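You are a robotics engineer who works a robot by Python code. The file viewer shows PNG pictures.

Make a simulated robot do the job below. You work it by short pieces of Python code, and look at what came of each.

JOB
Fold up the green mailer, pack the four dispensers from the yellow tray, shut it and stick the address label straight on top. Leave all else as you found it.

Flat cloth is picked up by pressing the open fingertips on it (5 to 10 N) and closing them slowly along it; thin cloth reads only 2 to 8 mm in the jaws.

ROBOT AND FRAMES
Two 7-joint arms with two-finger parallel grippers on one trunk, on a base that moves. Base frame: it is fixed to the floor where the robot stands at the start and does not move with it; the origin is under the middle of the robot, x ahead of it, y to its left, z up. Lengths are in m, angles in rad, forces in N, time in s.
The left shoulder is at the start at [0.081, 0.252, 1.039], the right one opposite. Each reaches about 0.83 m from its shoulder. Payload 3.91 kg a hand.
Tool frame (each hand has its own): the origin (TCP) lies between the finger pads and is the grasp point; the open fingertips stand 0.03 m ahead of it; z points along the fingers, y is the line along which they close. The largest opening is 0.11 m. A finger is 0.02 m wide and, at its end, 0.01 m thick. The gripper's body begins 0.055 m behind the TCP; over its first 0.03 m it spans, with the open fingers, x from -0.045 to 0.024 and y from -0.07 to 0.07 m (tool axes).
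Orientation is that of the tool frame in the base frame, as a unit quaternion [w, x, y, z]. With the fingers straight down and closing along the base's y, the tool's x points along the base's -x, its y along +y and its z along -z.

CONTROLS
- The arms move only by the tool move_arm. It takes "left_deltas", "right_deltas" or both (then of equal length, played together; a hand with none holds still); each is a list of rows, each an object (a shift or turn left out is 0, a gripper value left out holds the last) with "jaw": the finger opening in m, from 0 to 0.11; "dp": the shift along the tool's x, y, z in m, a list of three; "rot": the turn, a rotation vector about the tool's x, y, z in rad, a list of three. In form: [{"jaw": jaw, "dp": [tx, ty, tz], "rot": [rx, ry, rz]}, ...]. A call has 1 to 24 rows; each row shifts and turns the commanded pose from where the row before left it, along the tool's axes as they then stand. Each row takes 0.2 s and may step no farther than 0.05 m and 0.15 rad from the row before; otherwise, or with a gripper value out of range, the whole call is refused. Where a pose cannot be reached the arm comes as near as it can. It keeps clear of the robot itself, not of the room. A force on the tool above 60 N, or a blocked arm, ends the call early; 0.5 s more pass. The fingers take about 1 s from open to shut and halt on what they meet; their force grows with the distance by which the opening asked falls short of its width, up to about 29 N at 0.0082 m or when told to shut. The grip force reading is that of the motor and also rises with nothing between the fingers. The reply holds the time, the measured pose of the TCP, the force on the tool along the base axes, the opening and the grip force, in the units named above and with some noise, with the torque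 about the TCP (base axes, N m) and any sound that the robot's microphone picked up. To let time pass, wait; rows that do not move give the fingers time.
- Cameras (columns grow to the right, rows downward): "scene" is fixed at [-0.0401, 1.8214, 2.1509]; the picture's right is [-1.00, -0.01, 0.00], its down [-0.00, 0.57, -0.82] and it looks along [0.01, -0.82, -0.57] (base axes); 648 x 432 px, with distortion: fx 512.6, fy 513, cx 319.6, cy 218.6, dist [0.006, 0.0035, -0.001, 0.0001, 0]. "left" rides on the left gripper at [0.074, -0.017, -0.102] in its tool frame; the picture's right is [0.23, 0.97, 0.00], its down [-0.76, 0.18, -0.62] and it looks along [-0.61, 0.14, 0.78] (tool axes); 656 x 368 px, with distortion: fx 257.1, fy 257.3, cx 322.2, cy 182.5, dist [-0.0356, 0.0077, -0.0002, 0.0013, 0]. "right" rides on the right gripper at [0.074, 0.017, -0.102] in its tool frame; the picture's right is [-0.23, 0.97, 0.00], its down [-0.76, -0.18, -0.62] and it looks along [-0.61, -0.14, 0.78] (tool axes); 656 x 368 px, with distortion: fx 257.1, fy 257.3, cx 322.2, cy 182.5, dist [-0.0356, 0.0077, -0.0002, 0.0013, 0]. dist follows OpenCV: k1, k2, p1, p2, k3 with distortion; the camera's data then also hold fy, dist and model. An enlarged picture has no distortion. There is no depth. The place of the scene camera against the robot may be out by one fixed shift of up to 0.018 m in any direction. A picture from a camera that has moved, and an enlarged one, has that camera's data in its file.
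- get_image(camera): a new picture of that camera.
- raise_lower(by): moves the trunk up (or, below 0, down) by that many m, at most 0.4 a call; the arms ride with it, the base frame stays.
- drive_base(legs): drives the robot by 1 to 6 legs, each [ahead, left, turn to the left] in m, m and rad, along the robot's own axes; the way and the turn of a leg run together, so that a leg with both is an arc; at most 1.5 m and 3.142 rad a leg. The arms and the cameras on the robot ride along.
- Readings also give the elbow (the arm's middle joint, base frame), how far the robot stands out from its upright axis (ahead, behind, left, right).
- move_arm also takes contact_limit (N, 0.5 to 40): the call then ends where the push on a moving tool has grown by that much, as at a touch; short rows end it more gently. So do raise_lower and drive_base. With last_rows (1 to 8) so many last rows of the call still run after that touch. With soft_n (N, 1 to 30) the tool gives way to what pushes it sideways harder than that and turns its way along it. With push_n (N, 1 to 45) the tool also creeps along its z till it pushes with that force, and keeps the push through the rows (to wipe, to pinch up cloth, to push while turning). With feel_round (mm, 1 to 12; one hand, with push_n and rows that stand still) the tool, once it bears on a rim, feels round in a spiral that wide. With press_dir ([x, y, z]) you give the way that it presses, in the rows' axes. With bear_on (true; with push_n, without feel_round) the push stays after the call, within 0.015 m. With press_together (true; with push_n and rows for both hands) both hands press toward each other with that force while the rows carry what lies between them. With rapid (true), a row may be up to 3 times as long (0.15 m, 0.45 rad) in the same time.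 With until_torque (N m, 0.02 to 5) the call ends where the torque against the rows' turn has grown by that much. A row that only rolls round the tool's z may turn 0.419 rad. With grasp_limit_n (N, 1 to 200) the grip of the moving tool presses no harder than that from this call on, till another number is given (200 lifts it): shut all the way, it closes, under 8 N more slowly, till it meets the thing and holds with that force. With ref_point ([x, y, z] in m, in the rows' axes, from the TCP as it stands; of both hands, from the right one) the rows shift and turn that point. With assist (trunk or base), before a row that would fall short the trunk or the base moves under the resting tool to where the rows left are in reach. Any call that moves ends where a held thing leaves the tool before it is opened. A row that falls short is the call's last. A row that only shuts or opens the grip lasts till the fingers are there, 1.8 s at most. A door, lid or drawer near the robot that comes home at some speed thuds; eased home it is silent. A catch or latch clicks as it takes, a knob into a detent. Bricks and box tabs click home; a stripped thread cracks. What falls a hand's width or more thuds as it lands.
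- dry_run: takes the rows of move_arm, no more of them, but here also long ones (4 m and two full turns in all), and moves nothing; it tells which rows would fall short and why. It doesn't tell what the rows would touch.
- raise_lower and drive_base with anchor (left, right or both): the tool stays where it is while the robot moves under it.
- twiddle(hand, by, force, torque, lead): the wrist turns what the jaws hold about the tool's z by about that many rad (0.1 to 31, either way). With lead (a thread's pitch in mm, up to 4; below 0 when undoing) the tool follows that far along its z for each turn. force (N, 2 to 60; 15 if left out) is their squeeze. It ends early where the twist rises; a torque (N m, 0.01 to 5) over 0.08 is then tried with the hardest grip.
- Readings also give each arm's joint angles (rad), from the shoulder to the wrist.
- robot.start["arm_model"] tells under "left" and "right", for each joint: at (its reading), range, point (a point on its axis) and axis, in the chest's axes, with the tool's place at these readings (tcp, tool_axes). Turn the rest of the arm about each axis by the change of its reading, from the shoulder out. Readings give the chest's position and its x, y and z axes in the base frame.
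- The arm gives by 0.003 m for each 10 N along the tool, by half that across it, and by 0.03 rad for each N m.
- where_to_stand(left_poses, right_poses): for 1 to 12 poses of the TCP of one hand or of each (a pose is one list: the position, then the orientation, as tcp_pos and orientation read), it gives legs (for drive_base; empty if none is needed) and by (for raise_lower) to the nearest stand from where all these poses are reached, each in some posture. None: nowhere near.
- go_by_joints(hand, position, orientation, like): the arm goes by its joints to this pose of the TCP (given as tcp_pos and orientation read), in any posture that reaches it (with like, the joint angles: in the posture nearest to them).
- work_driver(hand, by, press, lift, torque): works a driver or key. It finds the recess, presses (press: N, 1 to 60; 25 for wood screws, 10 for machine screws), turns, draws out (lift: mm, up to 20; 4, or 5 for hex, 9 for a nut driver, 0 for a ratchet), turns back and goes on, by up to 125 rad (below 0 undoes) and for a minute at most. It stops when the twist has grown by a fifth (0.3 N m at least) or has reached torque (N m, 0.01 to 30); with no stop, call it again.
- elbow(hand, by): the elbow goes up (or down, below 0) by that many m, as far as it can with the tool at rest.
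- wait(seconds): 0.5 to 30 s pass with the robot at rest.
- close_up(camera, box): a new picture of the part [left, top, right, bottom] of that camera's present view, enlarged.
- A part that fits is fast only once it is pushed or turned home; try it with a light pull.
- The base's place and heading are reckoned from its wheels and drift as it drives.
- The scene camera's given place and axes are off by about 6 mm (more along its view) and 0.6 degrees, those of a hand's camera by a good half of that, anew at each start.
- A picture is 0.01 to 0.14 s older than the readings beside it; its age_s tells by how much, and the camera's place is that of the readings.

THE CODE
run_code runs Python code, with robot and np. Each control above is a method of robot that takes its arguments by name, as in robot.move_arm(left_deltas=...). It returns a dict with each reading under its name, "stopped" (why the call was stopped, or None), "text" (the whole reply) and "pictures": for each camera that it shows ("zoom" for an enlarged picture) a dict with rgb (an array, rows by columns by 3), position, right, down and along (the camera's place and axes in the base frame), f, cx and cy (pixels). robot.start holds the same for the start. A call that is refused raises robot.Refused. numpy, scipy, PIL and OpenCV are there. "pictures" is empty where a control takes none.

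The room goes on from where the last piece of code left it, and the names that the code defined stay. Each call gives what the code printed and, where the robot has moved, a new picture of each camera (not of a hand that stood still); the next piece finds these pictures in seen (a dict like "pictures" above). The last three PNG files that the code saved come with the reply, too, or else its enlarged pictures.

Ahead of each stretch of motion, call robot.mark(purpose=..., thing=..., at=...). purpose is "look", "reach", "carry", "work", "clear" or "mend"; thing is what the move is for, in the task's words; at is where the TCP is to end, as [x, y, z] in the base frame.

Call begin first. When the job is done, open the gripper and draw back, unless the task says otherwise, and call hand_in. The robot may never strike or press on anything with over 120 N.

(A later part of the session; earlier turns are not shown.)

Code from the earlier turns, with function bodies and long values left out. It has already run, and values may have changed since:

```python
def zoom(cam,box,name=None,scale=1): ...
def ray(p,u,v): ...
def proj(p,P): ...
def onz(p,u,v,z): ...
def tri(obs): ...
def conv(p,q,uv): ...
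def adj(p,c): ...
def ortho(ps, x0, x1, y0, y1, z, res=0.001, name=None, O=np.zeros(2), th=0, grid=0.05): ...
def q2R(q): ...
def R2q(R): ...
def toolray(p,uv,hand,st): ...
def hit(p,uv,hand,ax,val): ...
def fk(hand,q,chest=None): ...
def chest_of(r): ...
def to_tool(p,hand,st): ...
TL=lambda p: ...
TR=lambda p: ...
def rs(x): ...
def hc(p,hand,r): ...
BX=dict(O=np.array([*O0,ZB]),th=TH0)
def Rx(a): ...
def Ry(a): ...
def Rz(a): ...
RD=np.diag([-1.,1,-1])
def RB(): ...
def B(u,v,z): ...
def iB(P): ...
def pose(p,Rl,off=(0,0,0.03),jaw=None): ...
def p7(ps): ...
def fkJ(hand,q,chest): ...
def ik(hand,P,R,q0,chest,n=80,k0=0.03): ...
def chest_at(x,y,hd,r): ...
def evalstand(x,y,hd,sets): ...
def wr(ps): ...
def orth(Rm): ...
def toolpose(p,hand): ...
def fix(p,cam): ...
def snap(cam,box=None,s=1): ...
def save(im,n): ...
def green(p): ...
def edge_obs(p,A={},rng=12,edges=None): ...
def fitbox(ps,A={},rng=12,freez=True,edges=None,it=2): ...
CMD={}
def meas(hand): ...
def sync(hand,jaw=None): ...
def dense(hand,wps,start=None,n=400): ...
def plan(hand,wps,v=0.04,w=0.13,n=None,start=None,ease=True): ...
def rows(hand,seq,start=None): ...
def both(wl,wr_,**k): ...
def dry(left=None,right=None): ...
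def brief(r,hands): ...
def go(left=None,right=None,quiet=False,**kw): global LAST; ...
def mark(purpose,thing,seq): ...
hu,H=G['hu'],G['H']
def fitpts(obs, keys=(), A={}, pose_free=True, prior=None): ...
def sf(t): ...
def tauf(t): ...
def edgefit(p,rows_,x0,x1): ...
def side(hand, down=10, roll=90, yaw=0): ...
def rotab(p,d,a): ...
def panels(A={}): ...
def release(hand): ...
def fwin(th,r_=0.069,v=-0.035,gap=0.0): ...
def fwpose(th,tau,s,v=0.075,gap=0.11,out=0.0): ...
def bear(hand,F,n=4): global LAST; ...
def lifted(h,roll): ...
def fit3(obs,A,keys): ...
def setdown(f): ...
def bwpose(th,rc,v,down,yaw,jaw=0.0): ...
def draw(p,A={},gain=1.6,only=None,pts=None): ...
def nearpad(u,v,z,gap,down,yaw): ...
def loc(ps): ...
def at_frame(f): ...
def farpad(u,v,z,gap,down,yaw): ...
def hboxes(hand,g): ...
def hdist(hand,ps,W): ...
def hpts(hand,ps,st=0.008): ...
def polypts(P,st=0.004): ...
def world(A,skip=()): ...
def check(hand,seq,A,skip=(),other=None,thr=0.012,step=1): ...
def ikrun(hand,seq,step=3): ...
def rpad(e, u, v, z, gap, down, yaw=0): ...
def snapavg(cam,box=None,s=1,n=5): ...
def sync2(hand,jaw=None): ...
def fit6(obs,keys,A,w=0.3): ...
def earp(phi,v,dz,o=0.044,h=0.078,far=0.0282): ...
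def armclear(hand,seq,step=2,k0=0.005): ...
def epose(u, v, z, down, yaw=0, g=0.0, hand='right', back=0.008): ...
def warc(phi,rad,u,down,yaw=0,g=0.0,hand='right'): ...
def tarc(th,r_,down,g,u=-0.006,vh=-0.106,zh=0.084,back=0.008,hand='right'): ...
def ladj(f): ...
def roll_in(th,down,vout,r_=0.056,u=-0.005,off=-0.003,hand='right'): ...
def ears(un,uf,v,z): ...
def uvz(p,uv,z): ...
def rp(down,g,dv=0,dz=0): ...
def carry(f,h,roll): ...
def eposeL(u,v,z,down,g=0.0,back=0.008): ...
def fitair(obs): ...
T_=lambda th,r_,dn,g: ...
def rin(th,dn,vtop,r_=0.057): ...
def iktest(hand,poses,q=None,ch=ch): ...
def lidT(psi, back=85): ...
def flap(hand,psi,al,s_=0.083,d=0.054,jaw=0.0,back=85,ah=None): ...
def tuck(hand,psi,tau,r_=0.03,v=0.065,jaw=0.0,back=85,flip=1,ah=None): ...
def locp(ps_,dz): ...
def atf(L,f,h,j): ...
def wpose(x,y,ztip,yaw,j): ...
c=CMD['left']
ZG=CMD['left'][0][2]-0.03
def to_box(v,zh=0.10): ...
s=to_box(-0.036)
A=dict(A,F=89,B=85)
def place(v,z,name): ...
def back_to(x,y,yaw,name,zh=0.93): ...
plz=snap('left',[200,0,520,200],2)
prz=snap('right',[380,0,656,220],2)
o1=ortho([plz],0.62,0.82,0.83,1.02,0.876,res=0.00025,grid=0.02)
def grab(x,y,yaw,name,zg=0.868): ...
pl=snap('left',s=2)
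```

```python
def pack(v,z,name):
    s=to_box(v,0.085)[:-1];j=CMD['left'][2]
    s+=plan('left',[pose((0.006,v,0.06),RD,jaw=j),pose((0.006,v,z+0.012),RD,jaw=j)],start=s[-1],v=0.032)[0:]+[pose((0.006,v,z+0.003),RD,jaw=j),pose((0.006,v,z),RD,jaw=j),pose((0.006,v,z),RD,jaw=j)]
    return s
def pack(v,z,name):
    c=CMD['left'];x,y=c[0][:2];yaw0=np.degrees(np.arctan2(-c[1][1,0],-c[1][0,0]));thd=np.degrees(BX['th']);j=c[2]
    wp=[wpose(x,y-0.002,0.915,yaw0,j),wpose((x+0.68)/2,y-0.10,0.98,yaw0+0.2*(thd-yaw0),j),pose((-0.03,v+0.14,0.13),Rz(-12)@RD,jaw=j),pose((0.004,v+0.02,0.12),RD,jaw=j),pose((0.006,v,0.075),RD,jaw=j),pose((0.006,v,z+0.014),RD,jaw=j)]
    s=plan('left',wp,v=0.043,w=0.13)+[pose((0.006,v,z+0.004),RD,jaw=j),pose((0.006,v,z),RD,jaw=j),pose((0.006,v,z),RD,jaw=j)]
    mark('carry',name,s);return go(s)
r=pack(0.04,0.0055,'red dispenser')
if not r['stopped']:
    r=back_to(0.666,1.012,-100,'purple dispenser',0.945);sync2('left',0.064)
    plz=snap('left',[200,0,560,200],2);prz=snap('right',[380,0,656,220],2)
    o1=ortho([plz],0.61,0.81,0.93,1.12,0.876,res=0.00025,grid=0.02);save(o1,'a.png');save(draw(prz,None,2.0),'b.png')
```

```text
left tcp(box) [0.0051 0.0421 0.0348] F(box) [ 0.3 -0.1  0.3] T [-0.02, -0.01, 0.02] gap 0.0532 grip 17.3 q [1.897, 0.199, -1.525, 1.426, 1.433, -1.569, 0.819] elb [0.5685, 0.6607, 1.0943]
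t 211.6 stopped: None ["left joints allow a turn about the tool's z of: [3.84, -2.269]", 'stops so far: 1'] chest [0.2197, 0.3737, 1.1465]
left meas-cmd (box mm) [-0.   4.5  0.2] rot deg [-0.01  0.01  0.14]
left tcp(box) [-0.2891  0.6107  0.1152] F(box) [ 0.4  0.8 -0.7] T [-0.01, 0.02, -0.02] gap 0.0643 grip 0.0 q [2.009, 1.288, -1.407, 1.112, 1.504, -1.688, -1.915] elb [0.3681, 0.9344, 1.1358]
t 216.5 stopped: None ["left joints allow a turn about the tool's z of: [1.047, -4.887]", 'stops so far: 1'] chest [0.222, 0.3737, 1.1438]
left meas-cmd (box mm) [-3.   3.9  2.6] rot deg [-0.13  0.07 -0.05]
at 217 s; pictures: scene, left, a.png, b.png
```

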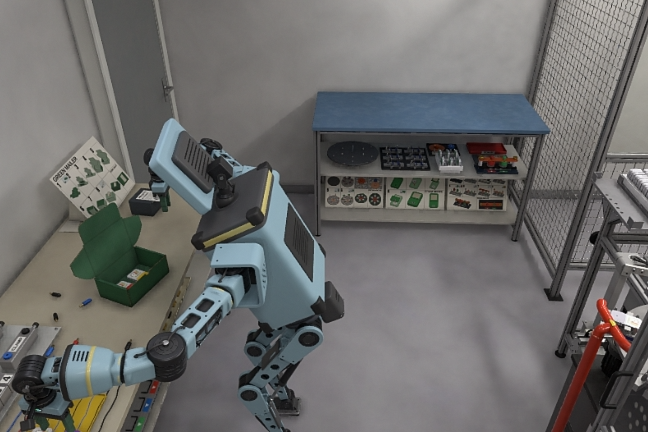

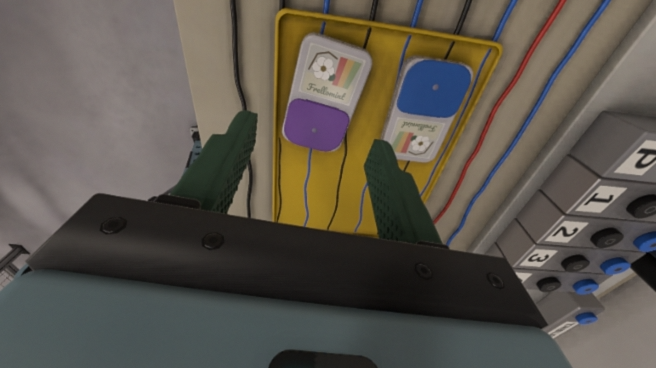

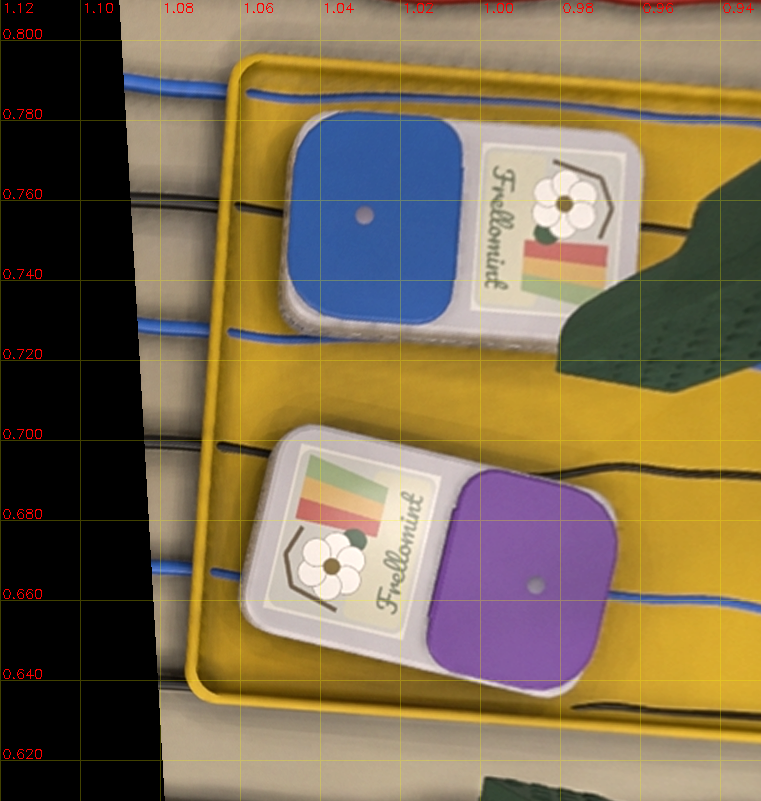

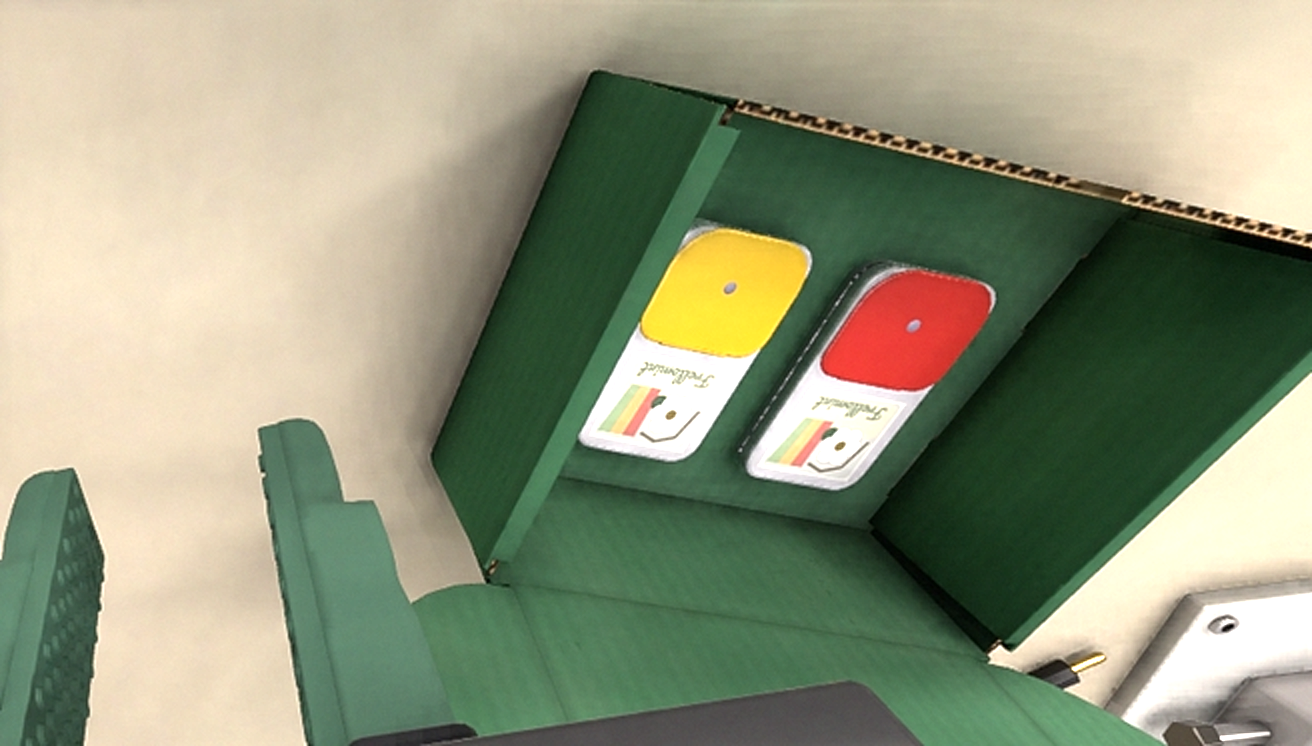

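```python
import linecache
print(CMD)
pl=robot.get_image(camera='left')['pictures']['left']
from PIL import Image
Image.fromarray(pl['rgb']).resize((1312,736)).save('l.png')
```

```text
{'left': (array([0.6636, 1.0171, 0.9779]), array([[ 0.1746,  0.9846, -0.002 ],
       [ 0.9846, -0.1746, -0.0016],
       [-0.002 , -0.0017, -1.    ]]), 0.064), 'right': (array([0.5812, 0.1234, 1.0943]), array([[-1.    , -0.002 ,  0.0018],
       [-0.002 ,  1.    ,  0.0009],
       [-0.0018,  0.0009, -1.    ]]), 0.03)}
at 217 s; pictures: l.png
```

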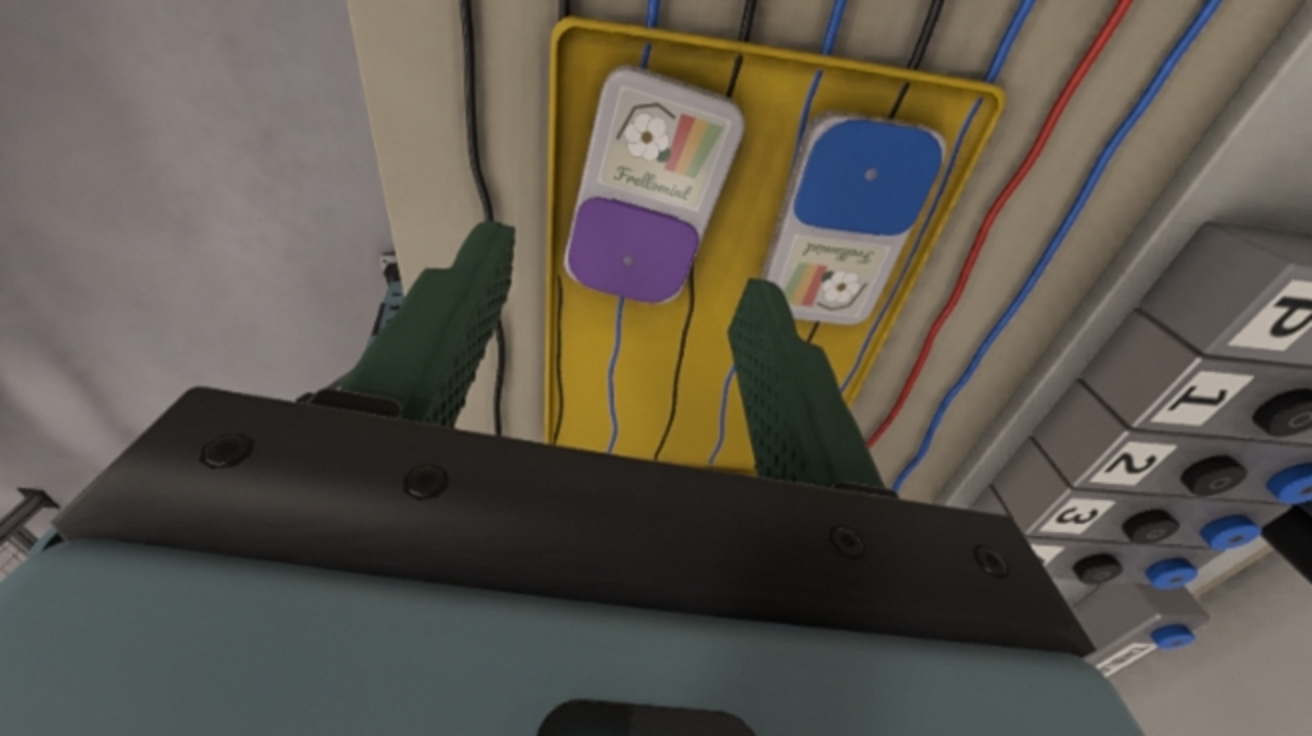

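```python
pl=snap('left')
o1=ortho([pl],0.61,0.82,0.92,1.09,0.8755,res=0.00025,grid=0.01,name='o1.png')
print(o1.shape)
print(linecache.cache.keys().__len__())
ks=[k for k in linecache.cache if k.startswith('code')]
print(ks[-8:])
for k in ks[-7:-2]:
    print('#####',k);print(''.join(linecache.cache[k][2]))
```

```text
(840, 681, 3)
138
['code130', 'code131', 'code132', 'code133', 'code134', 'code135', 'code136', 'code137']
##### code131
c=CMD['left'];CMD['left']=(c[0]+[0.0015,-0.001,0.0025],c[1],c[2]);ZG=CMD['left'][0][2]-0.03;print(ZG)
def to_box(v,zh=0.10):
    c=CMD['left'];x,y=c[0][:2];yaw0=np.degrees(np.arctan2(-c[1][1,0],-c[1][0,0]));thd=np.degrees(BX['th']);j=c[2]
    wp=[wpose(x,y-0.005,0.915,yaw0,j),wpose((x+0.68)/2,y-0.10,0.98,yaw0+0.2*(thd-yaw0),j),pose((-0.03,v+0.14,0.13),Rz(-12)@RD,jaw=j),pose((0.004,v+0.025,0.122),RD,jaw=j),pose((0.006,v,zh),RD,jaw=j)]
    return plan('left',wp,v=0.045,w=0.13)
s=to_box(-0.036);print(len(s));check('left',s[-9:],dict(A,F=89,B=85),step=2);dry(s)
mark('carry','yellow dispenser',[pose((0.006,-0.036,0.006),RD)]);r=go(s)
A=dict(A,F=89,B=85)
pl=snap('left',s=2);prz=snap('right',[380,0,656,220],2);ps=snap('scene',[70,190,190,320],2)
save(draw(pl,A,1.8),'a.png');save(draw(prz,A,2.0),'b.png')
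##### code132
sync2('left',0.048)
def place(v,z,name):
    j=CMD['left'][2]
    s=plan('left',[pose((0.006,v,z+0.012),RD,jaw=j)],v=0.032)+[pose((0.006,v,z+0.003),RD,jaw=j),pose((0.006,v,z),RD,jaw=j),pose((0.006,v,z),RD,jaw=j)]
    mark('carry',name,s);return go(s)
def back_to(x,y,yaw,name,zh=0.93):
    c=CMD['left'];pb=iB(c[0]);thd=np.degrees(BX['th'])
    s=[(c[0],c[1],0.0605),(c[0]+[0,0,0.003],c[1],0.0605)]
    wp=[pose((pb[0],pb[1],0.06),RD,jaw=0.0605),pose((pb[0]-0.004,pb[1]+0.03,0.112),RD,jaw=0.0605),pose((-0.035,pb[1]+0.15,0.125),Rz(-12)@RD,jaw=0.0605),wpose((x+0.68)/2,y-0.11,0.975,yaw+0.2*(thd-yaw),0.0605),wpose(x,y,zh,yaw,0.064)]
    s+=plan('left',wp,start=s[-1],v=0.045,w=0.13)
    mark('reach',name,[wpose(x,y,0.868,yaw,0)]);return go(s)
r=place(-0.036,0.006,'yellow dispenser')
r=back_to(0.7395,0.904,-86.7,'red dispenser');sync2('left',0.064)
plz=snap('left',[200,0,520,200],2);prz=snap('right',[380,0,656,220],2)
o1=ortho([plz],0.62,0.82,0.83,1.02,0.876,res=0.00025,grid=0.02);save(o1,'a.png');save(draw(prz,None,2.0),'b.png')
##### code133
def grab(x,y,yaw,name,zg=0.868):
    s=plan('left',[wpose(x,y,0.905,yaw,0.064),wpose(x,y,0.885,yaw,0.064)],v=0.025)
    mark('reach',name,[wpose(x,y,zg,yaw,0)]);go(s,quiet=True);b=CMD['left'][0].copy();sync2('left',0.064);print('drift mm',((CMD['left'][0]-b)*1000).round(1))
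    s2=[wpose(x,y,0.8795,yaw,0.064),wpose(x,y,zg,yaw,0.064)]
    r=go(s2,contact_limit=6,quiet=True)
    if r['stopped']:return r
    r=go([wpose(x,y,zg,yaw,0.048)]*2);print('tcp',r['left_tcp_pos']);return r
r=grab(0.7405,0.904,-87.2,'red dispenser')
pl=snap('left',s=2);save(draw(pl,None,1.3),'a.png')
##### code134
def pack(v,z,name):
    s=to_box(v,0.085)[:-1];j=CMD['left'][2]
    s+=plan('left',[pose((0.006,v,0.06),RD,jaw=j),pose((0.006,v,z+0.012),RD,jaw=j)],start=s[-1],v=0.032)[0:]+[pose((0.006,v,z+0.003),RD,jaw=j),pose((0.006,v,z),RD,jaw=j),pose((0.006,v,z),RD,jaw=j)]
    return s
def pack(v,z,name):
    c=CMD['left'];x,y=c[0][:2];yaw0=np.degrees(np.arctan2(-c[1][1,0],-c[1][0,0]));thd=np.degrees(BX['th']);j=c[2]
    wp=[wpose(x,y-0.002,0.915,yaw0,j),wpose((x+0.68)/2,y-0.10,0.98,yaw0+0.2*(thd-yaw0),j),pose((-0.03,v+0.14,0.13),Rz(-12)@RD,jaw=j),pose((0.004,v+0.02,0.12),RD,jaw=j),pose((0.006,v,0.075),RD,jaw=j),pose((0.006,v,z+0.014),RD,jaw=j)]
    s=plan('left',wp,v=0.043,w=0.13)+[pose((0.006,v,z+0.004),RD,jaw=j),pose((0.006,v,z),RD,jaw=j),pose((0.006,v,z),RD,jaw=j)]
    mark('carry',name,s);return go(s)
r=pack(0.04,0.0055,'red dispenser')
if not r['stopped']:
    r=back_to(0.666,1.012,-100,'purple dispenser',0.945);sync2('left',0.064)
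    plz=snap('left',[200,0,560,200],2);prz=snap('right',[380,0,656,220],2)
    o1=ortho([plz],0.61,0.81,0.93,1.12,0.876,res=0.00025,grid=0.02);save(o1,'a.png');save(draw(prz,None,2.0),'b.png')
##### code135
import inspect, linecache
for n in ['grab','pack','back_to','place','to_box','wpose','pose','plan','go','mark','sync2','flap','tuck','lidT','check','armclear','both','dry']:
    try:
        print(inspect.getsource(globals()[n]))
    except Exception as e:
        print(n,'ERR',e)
at 217 s; pictures: o1.png
```

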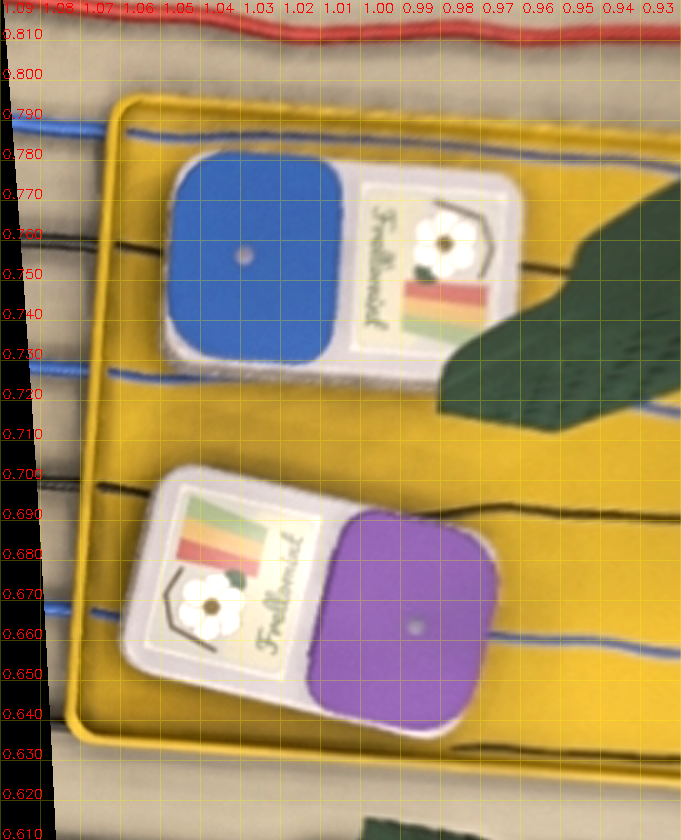

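```python
def grab(x,y,yaw,name,zg=0.868,j=0.064):
    s=plan('left',[wpose(x,y,0.905,yaw,j),wpose(x,y,0.885,yaw,j)],v=0.025)
    mark('reach',name,[wpose(x,y,zg,yaw,0)]);go(s,quiet=True);b=CMD['left'][0].copy();sync2('left',j);print('drift mm',((CMD['left'][0]-b)*1000).round(1))
    s2=[wpose(x,y,0.8795,yaw,j),wpose(x,y,zg,yaw,j)]
    r=go(s2,contact_limit=6,quiet=True)
    if r['stopped']:return r
    r=go([wpose(x,y,zg,yaw,0.048)]*2);print('tcp',r['left_tcp_pos']);return r
r=grab(0.6722,1.0165,-102.3,'purple dispenser',zg=0.869,j=0.064)
pl=snap('left',s=2);save(draw(pl,None,1.3),'a.png')
```

```text
drift mm [ 1.  -1.5 -2.1]
left tcp(box) [-0.2796  0.6122  0.0368] F(box) [ 0.3 -0.3  0.5] T [-0.01, 0.01, 0.03] gap 0.0535 grip 17.6 q [1.834, 1.26, -1.417, 1.08, 1.539, -1.497, -1.958] elb [0.376, 0.932, 1.1117]
t 220.0 stopped: None ["left joints allow a turn about the tool's z of: [1.047, -4.887]", 'stops so far: 1'] chest [0.2219, 0.3738, 1.1438]
left meas-cmd (box mm) [ 1.8 -1.7  0.8] rot deg [ 0.04 -0.31 -0.13]
tcp [0.6716, 1.015, 0.8998]
at 220 s; pictures: scene, left, a.png
```

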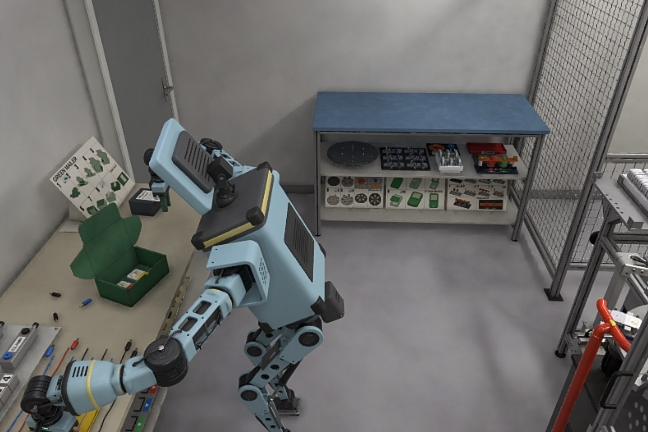

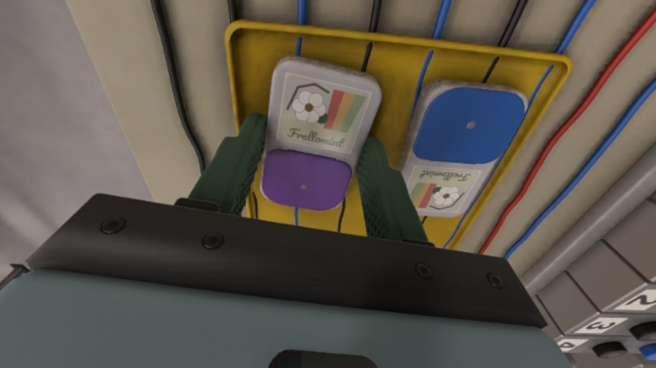

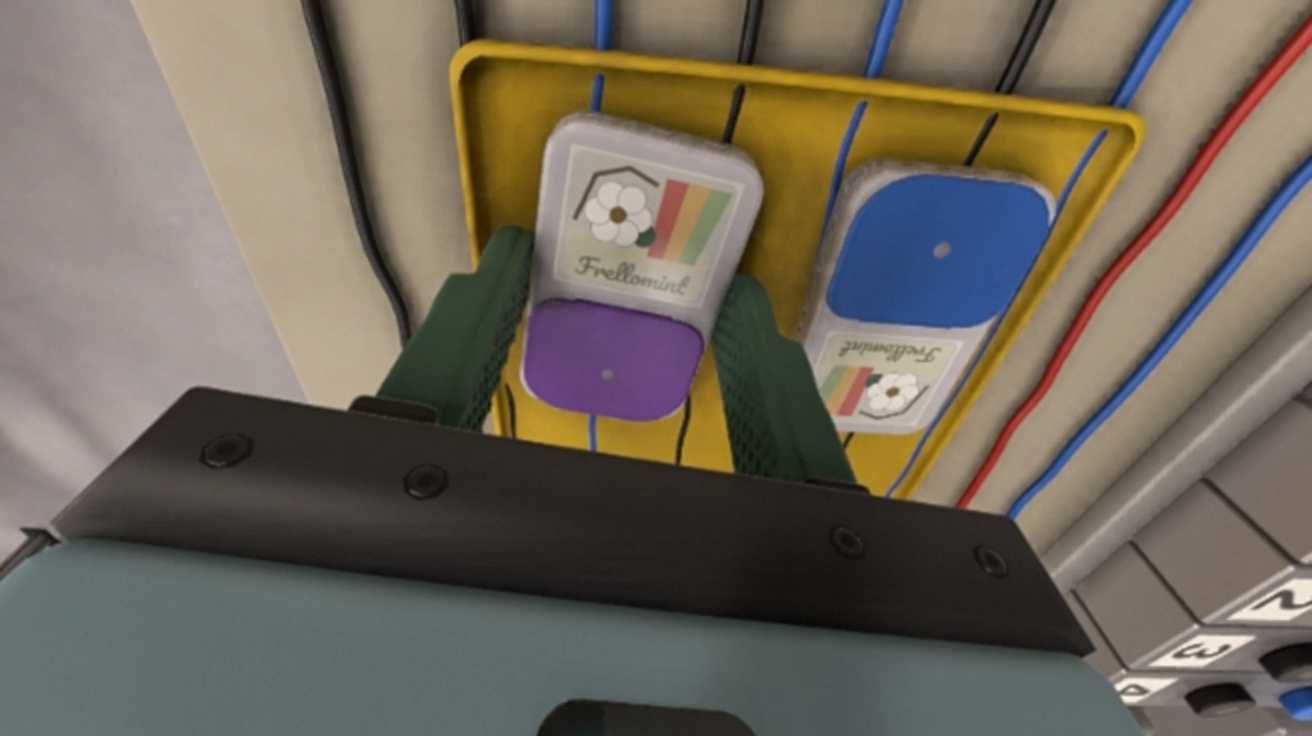

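```python
def pack(v,z,name,u=0.006):
    c=CMD['left'];x,y=c[0][:2];yaw0=np.degrees(np.arctan2(-c[1][1,0],-c[1][0,0]));thd=np.degrees(BX['th']);j=c[2]
    wp=[wpose(x,y-0.002,0.915,yaw0,j),wpose((x+0.68)/2,y-0.10,0.98,yaw0+0.2*(thd-yaw0),j),pose((-0.03,v+0.14,0.13),Rz(-12)@RD,jaw=j),pose((u-0.002,v+0.02,0.12),RD,jaw=j),pose((u,v,0.075),RD,jaw=j),pose((u,v,z+0.014),RD,jaw=j)]
    s=plan('left',wp,v=0.043,w=0.13)+[pose((u,v,z+0.004),RD,jaw=j),pose((u,v,z),RD,jaw=j),pose((u,v,z),RD,jaw=j)]
    mark('carry',name,s);return go(s)
r=pack(-0.036,0.019,'purple dispenser',u=0.003)
pl=snap('left',s=2);prz=snap('right',[380,0,656,220],2)
save(draw(pl,None,1.8),'a.png');save(draw(prz,None,2.0),'b.png')
```

```text
left tcp(box) [ 0.0039 -0.0389  0.0504] F(box) [-0.7 -0.3 -0.2] T [-0.01, 0.03, 0.01] gap 0.0535 grip 17.3 q [1.946, 0.026, -1.55, 1.381, 1.475, -1.566, 0.948] elb [0.5739, 0.6037, 1.1073]
t 224.9 stopped: None ["left joints allow a turn about the tool's z of: [3.84, -2.094]", 'stops so far: 1'] chest [0.2219, 0.3738, 1.1451]
left meas-cmd (box mm) [ 2.3 -2.4  1.5] rot deg [-0.2  -0.21  0.03]
at 225 s; pictures: scene, left, a.png, b.png
```

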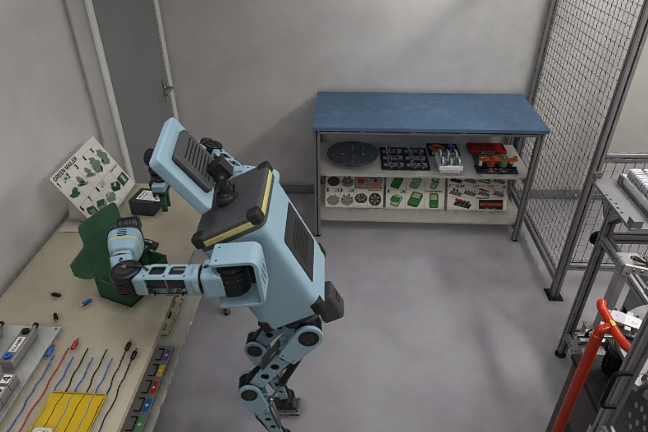

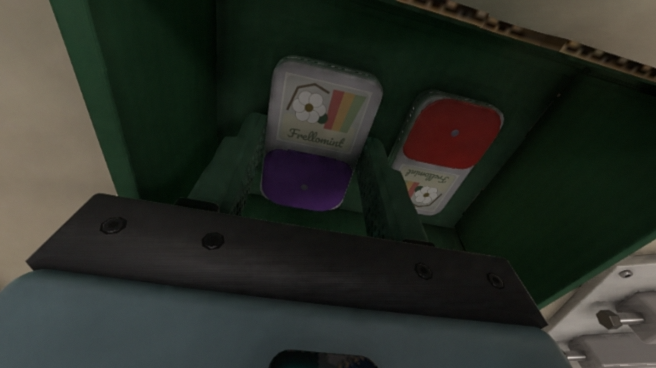

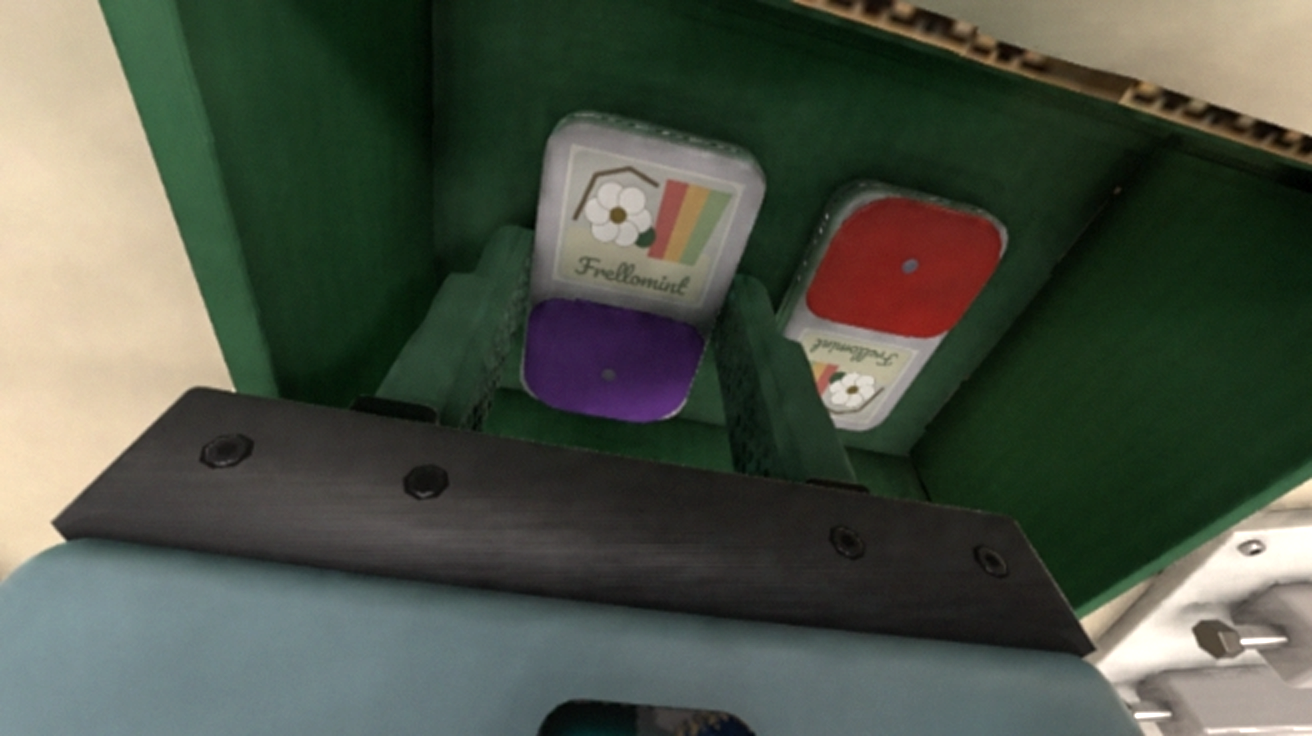

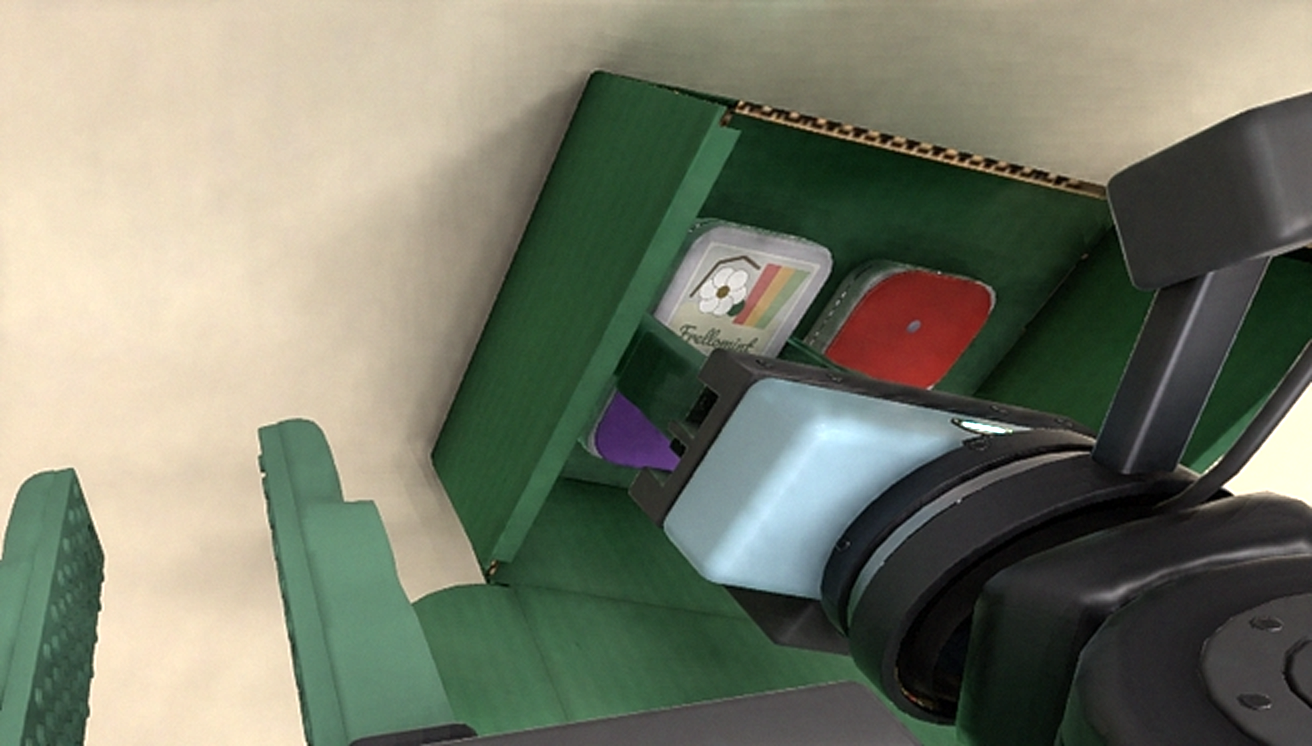

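```python
r=back_to(0.752,1.004,-94,'blue dispenser',0.93);sync2('left',0.064)
plz=snap('left',[200,0,560,200],2);prz=snap('right',[380,0,656,220],2)
o1=ortho([plz],0.68,0.82,0.93,1.09,0.8755,res=0.0002,grid=0.01);save(o1,'a.png');save(draw(prz,None,2.0),'b.png')
```

```text
left tcp(box) [-0.2024  0.6327  0.098 ] F(box) [0.4 0.5 0.1] T [0.02, 0.01, -0.03] gap 0.0646 grip 0.0 q [1.995, 0.908, -1.361, 0.548, 1.407, -1.637, -1.998] elb [0.4699, 0.8663, 1.1339]
t 230.4 stopped: None ["left joints allow a turn about the tool's z of: [0.873, -4.887]", 'stops so far: 1'] chest [0.2208, 0.3745, 1.1473]
left meas-cmd (box mm) [ 0.2 -1.8  1.3] rot deg [ 0.15 -0.06 -0.14]
at 230 s; pictures: scene, left, a.png, b.png
```

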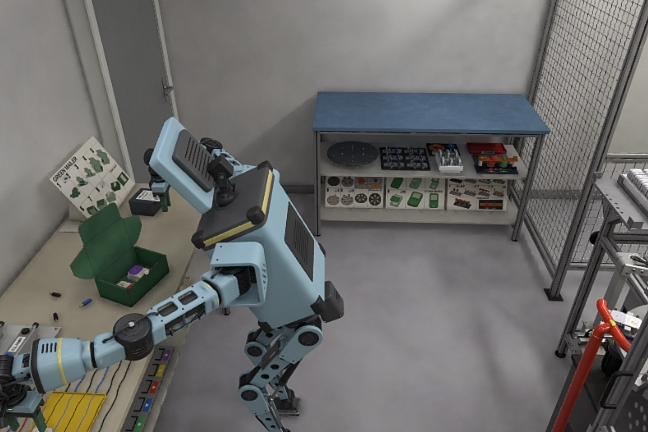

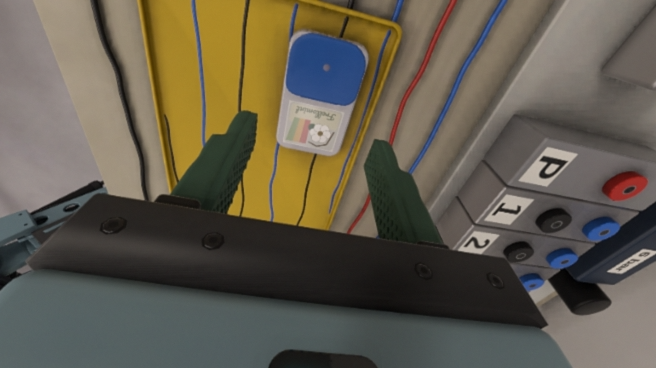

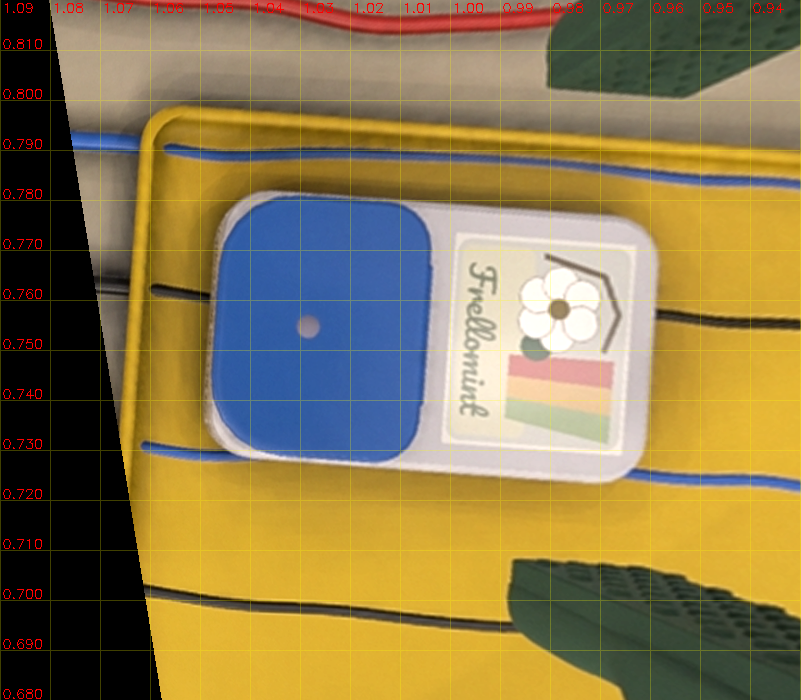

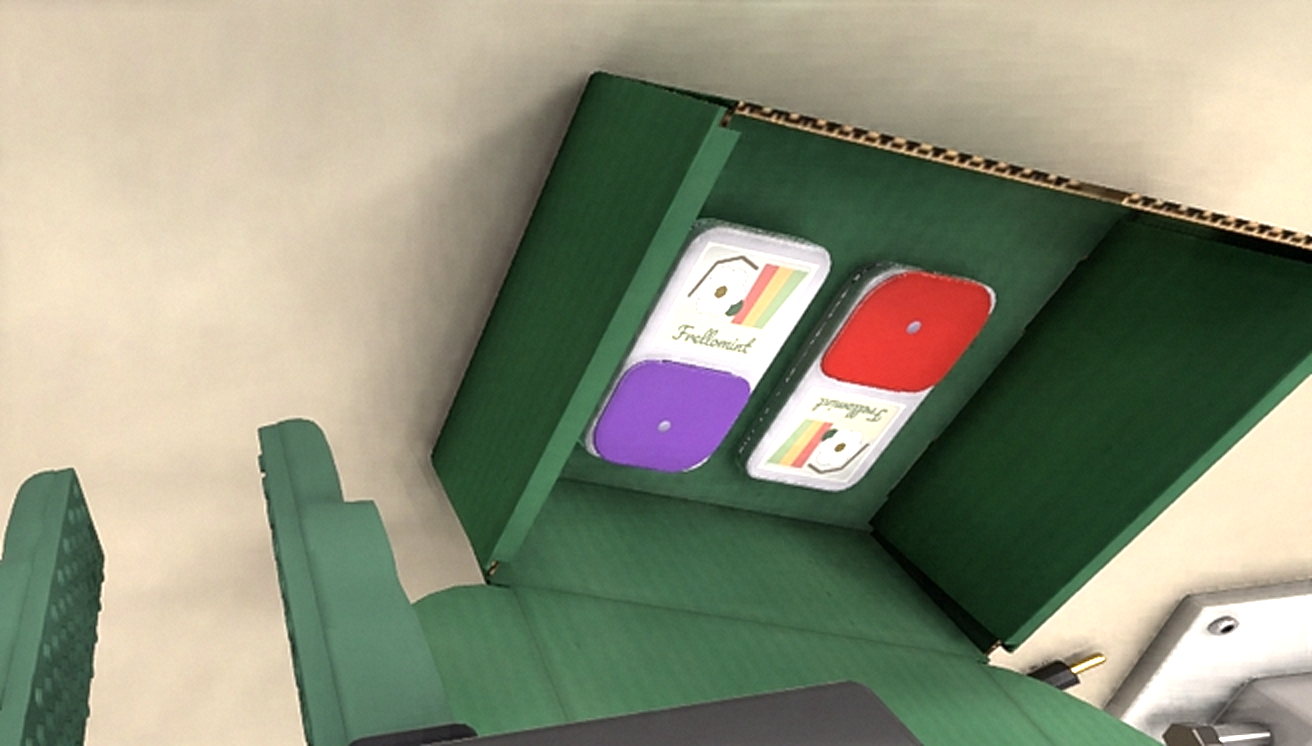

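```python
r=grab(0.7515,1.0045,-94.2,'blue dispenser',zg=0.8688,j=0.064)
if not r['stopped'] and 0.050<r['left_finger_gap']<0.056:
    zt=r['left_tcp_pos'][2]-0.03;print('tip z',zt)
    r=pack(0.043,0.0128+(zt-0.8635)-0.0005,'blue dispenser',u=0.004)
pl=snap('left',s=2);prz=snap('right',[380,0,656,220],2)
save(draw(pl,None,1.8),'a.png');save(draw(prz,None,2.0),'b.png')
```

```text
drift mm [ 2.3 -0.1 -0.7]
left tcp(box) [-0.2059  0.6351  0.0369] F(box) [0.4 0.1 0. ] T [-0.02, 0.03, 0.0] gap 0.0533 grip 16.5 q [1.874, 0.86, -1.326, 0.45, 1.415, -1.534, -2.051] elb [0.48, 0.8563, 1.1096]
t 234.0 stopped: None ["left joints allow a turn about the tool's z of: [0.873, -5.061]", 'stops so far: 1'] chest [0.2208, 0.3744, 1.1473]
left meas-cmd (box mm) [-1.6  1.4  0.5] rot deg [-0.08  0.23  0.08]
tcp [0.7482, 1.0059, 0.8999]
tip z 0.8699
left tcp(box) [0.0009 0.0411 0.0495] F(box) [-0.6 -0.4  4.5] T [-0.07, 0.09, -0.04] gap 0.0533 grip 17.0 q [1.908, 0.208, -1.503, 1.45, 1.443, -1.595, 0.829] elb [0.5742, 0.6619, 1.098]
t 238.8 stopped: None ["left joints allow a turn about the tool's z of: [3.84, -2.094]", 'stops so far: 1'] chest [0.2198, 0.3742, 1.146]
left meas-cmd (box mm) [-1.3 -0.8  1. ] rot deg [-0.15  0.08 -0.02]
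at 239 s; pictures: scene, left, a.png, b.png
```

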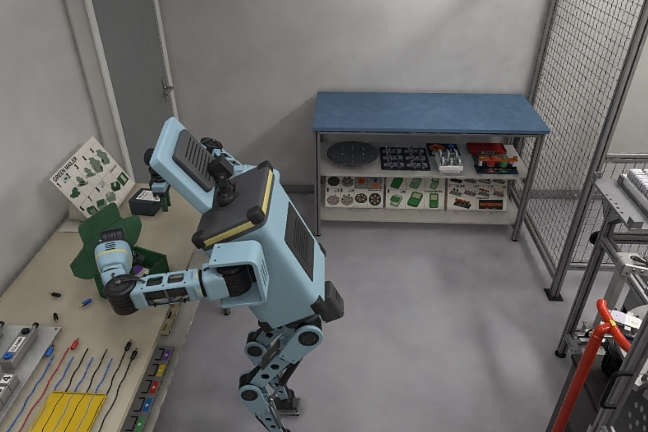

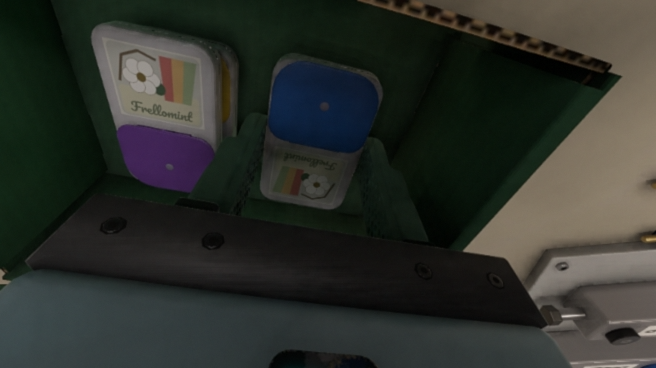

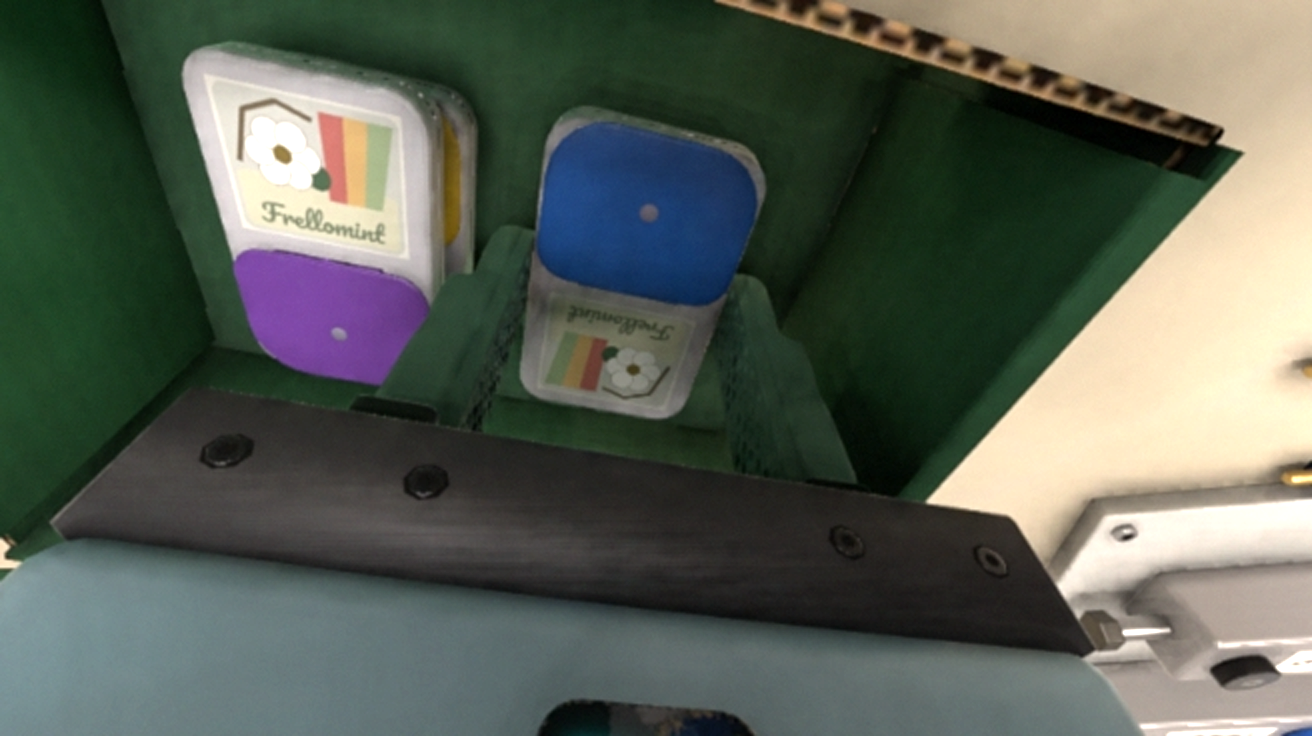

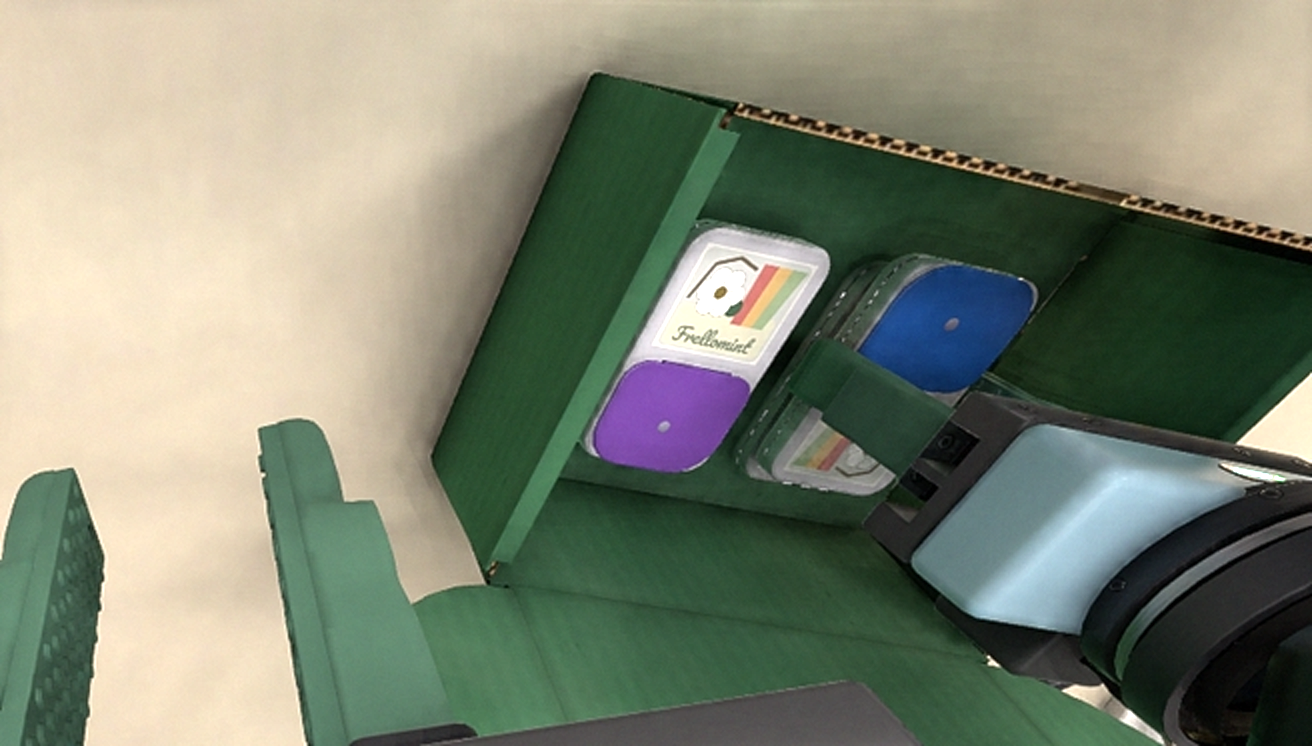

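```python
print(A,BX,hu,H)
ps=snap('scene',[50,130,190,320],1)
save(draw(ps,A,1.5),'a.png')
pc=snap('scene',[45,130,140,225],1);save(draw(pc,None,1.2),'b.png')
```

```text
{'F': 89, 'B': 85, 'EFl': 90, 'EBl': 90, 'EFr': 90, 'EBr': 90, 'Sr': 90, 'Ir': 180, 'Sl': 90, 'Il': 180} {'O': array([0.678, 0.342, 0.863]), 'th': np.float64(-0.4188790204786391)} 0.0715 0.083
at 239 s; pictures: a.png, b.png
```

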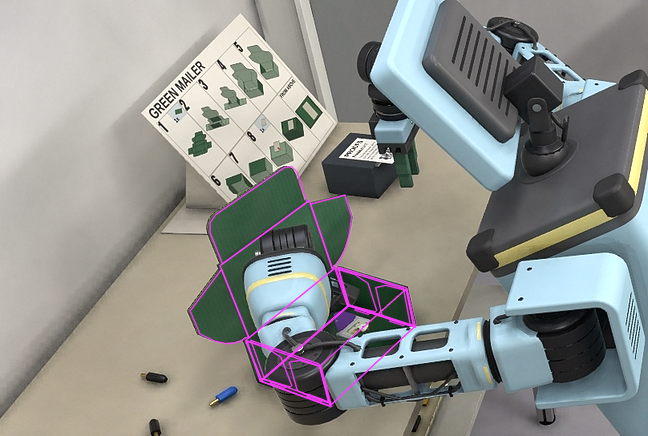

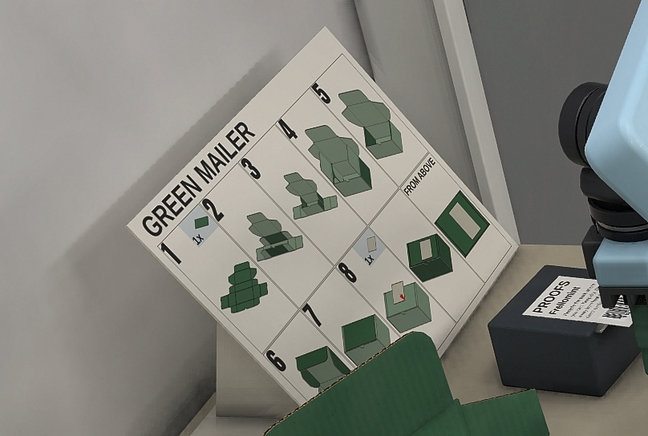

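```python
def AL(psi,back=89.5,al=0,tau=0):return dict(A,B=back,L=180-back-psi,Dl=al,Dr=al,T=tau)
print(panels(AL(42,89.5,90,90)).keys())
for k in ['L','T','Dl']:
    if k in panels(A):print(k,panels(AL(42,89.5,90,90))[k].round(4))
print(tuck('right',42,90,r_=0.0,v=0.0,back=89.5)[0], lidT(42,89.5))
```

```text
dict_keys(['base', 'F', 'B', 'L', 'T', 'EFl', 'EBl', 'Dl', 'Sl', 'Il', 'slot1l', 'slot-1l', 'EFr', 'EBr', 'Dr', 'Sr', 'Ir', 'slot1r', 'slot-1r'])
L [[ 0.0714 -0.097   0.0808]
 [ 0.0714  0.097   0.0808]
 [-0.0323  0.097   0.1742]
 [-0.0323 -0.097   0.1742]]
T [[-0.0305 -0.092   0.1743]
 [-0.0305  0.092   0.1743]
 [-0.0687  0.092   0.1319]
 [-0.078   0.086   0.1215]
 [-0.082   0.072   0.117 ]
 [-0.082  -0.072   0.117 ]
 [-0.078  -0.086   0.1215]
 [-0.0687 -0.092   0.1319]]
Dl [[ 0.0704  0.0958  0.0834]
 [ 0.0585  0.0958  0.0739]
 [ 0.0457  0.0958  0.068 ]
 [ 0.0292  0.0958  0.0646]
 [ 0.0076  0.0958  0.0646]
 [-0.0231  0.0958  0.0693]
 [-0.0558  0.0958  0.0988]
 [-0.0262  0.0958  0.1704]]
[0.6371 0.3274 1.0381] (array([0.0722, 0.    , 0.0817]), array([-0.7431,  0.    ,  0.6691]), array([0., 1., 0.]), array([-0.6691,  0.    , -0.7431]))
at 239 s; pictures: none, as the robot has not moved
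```

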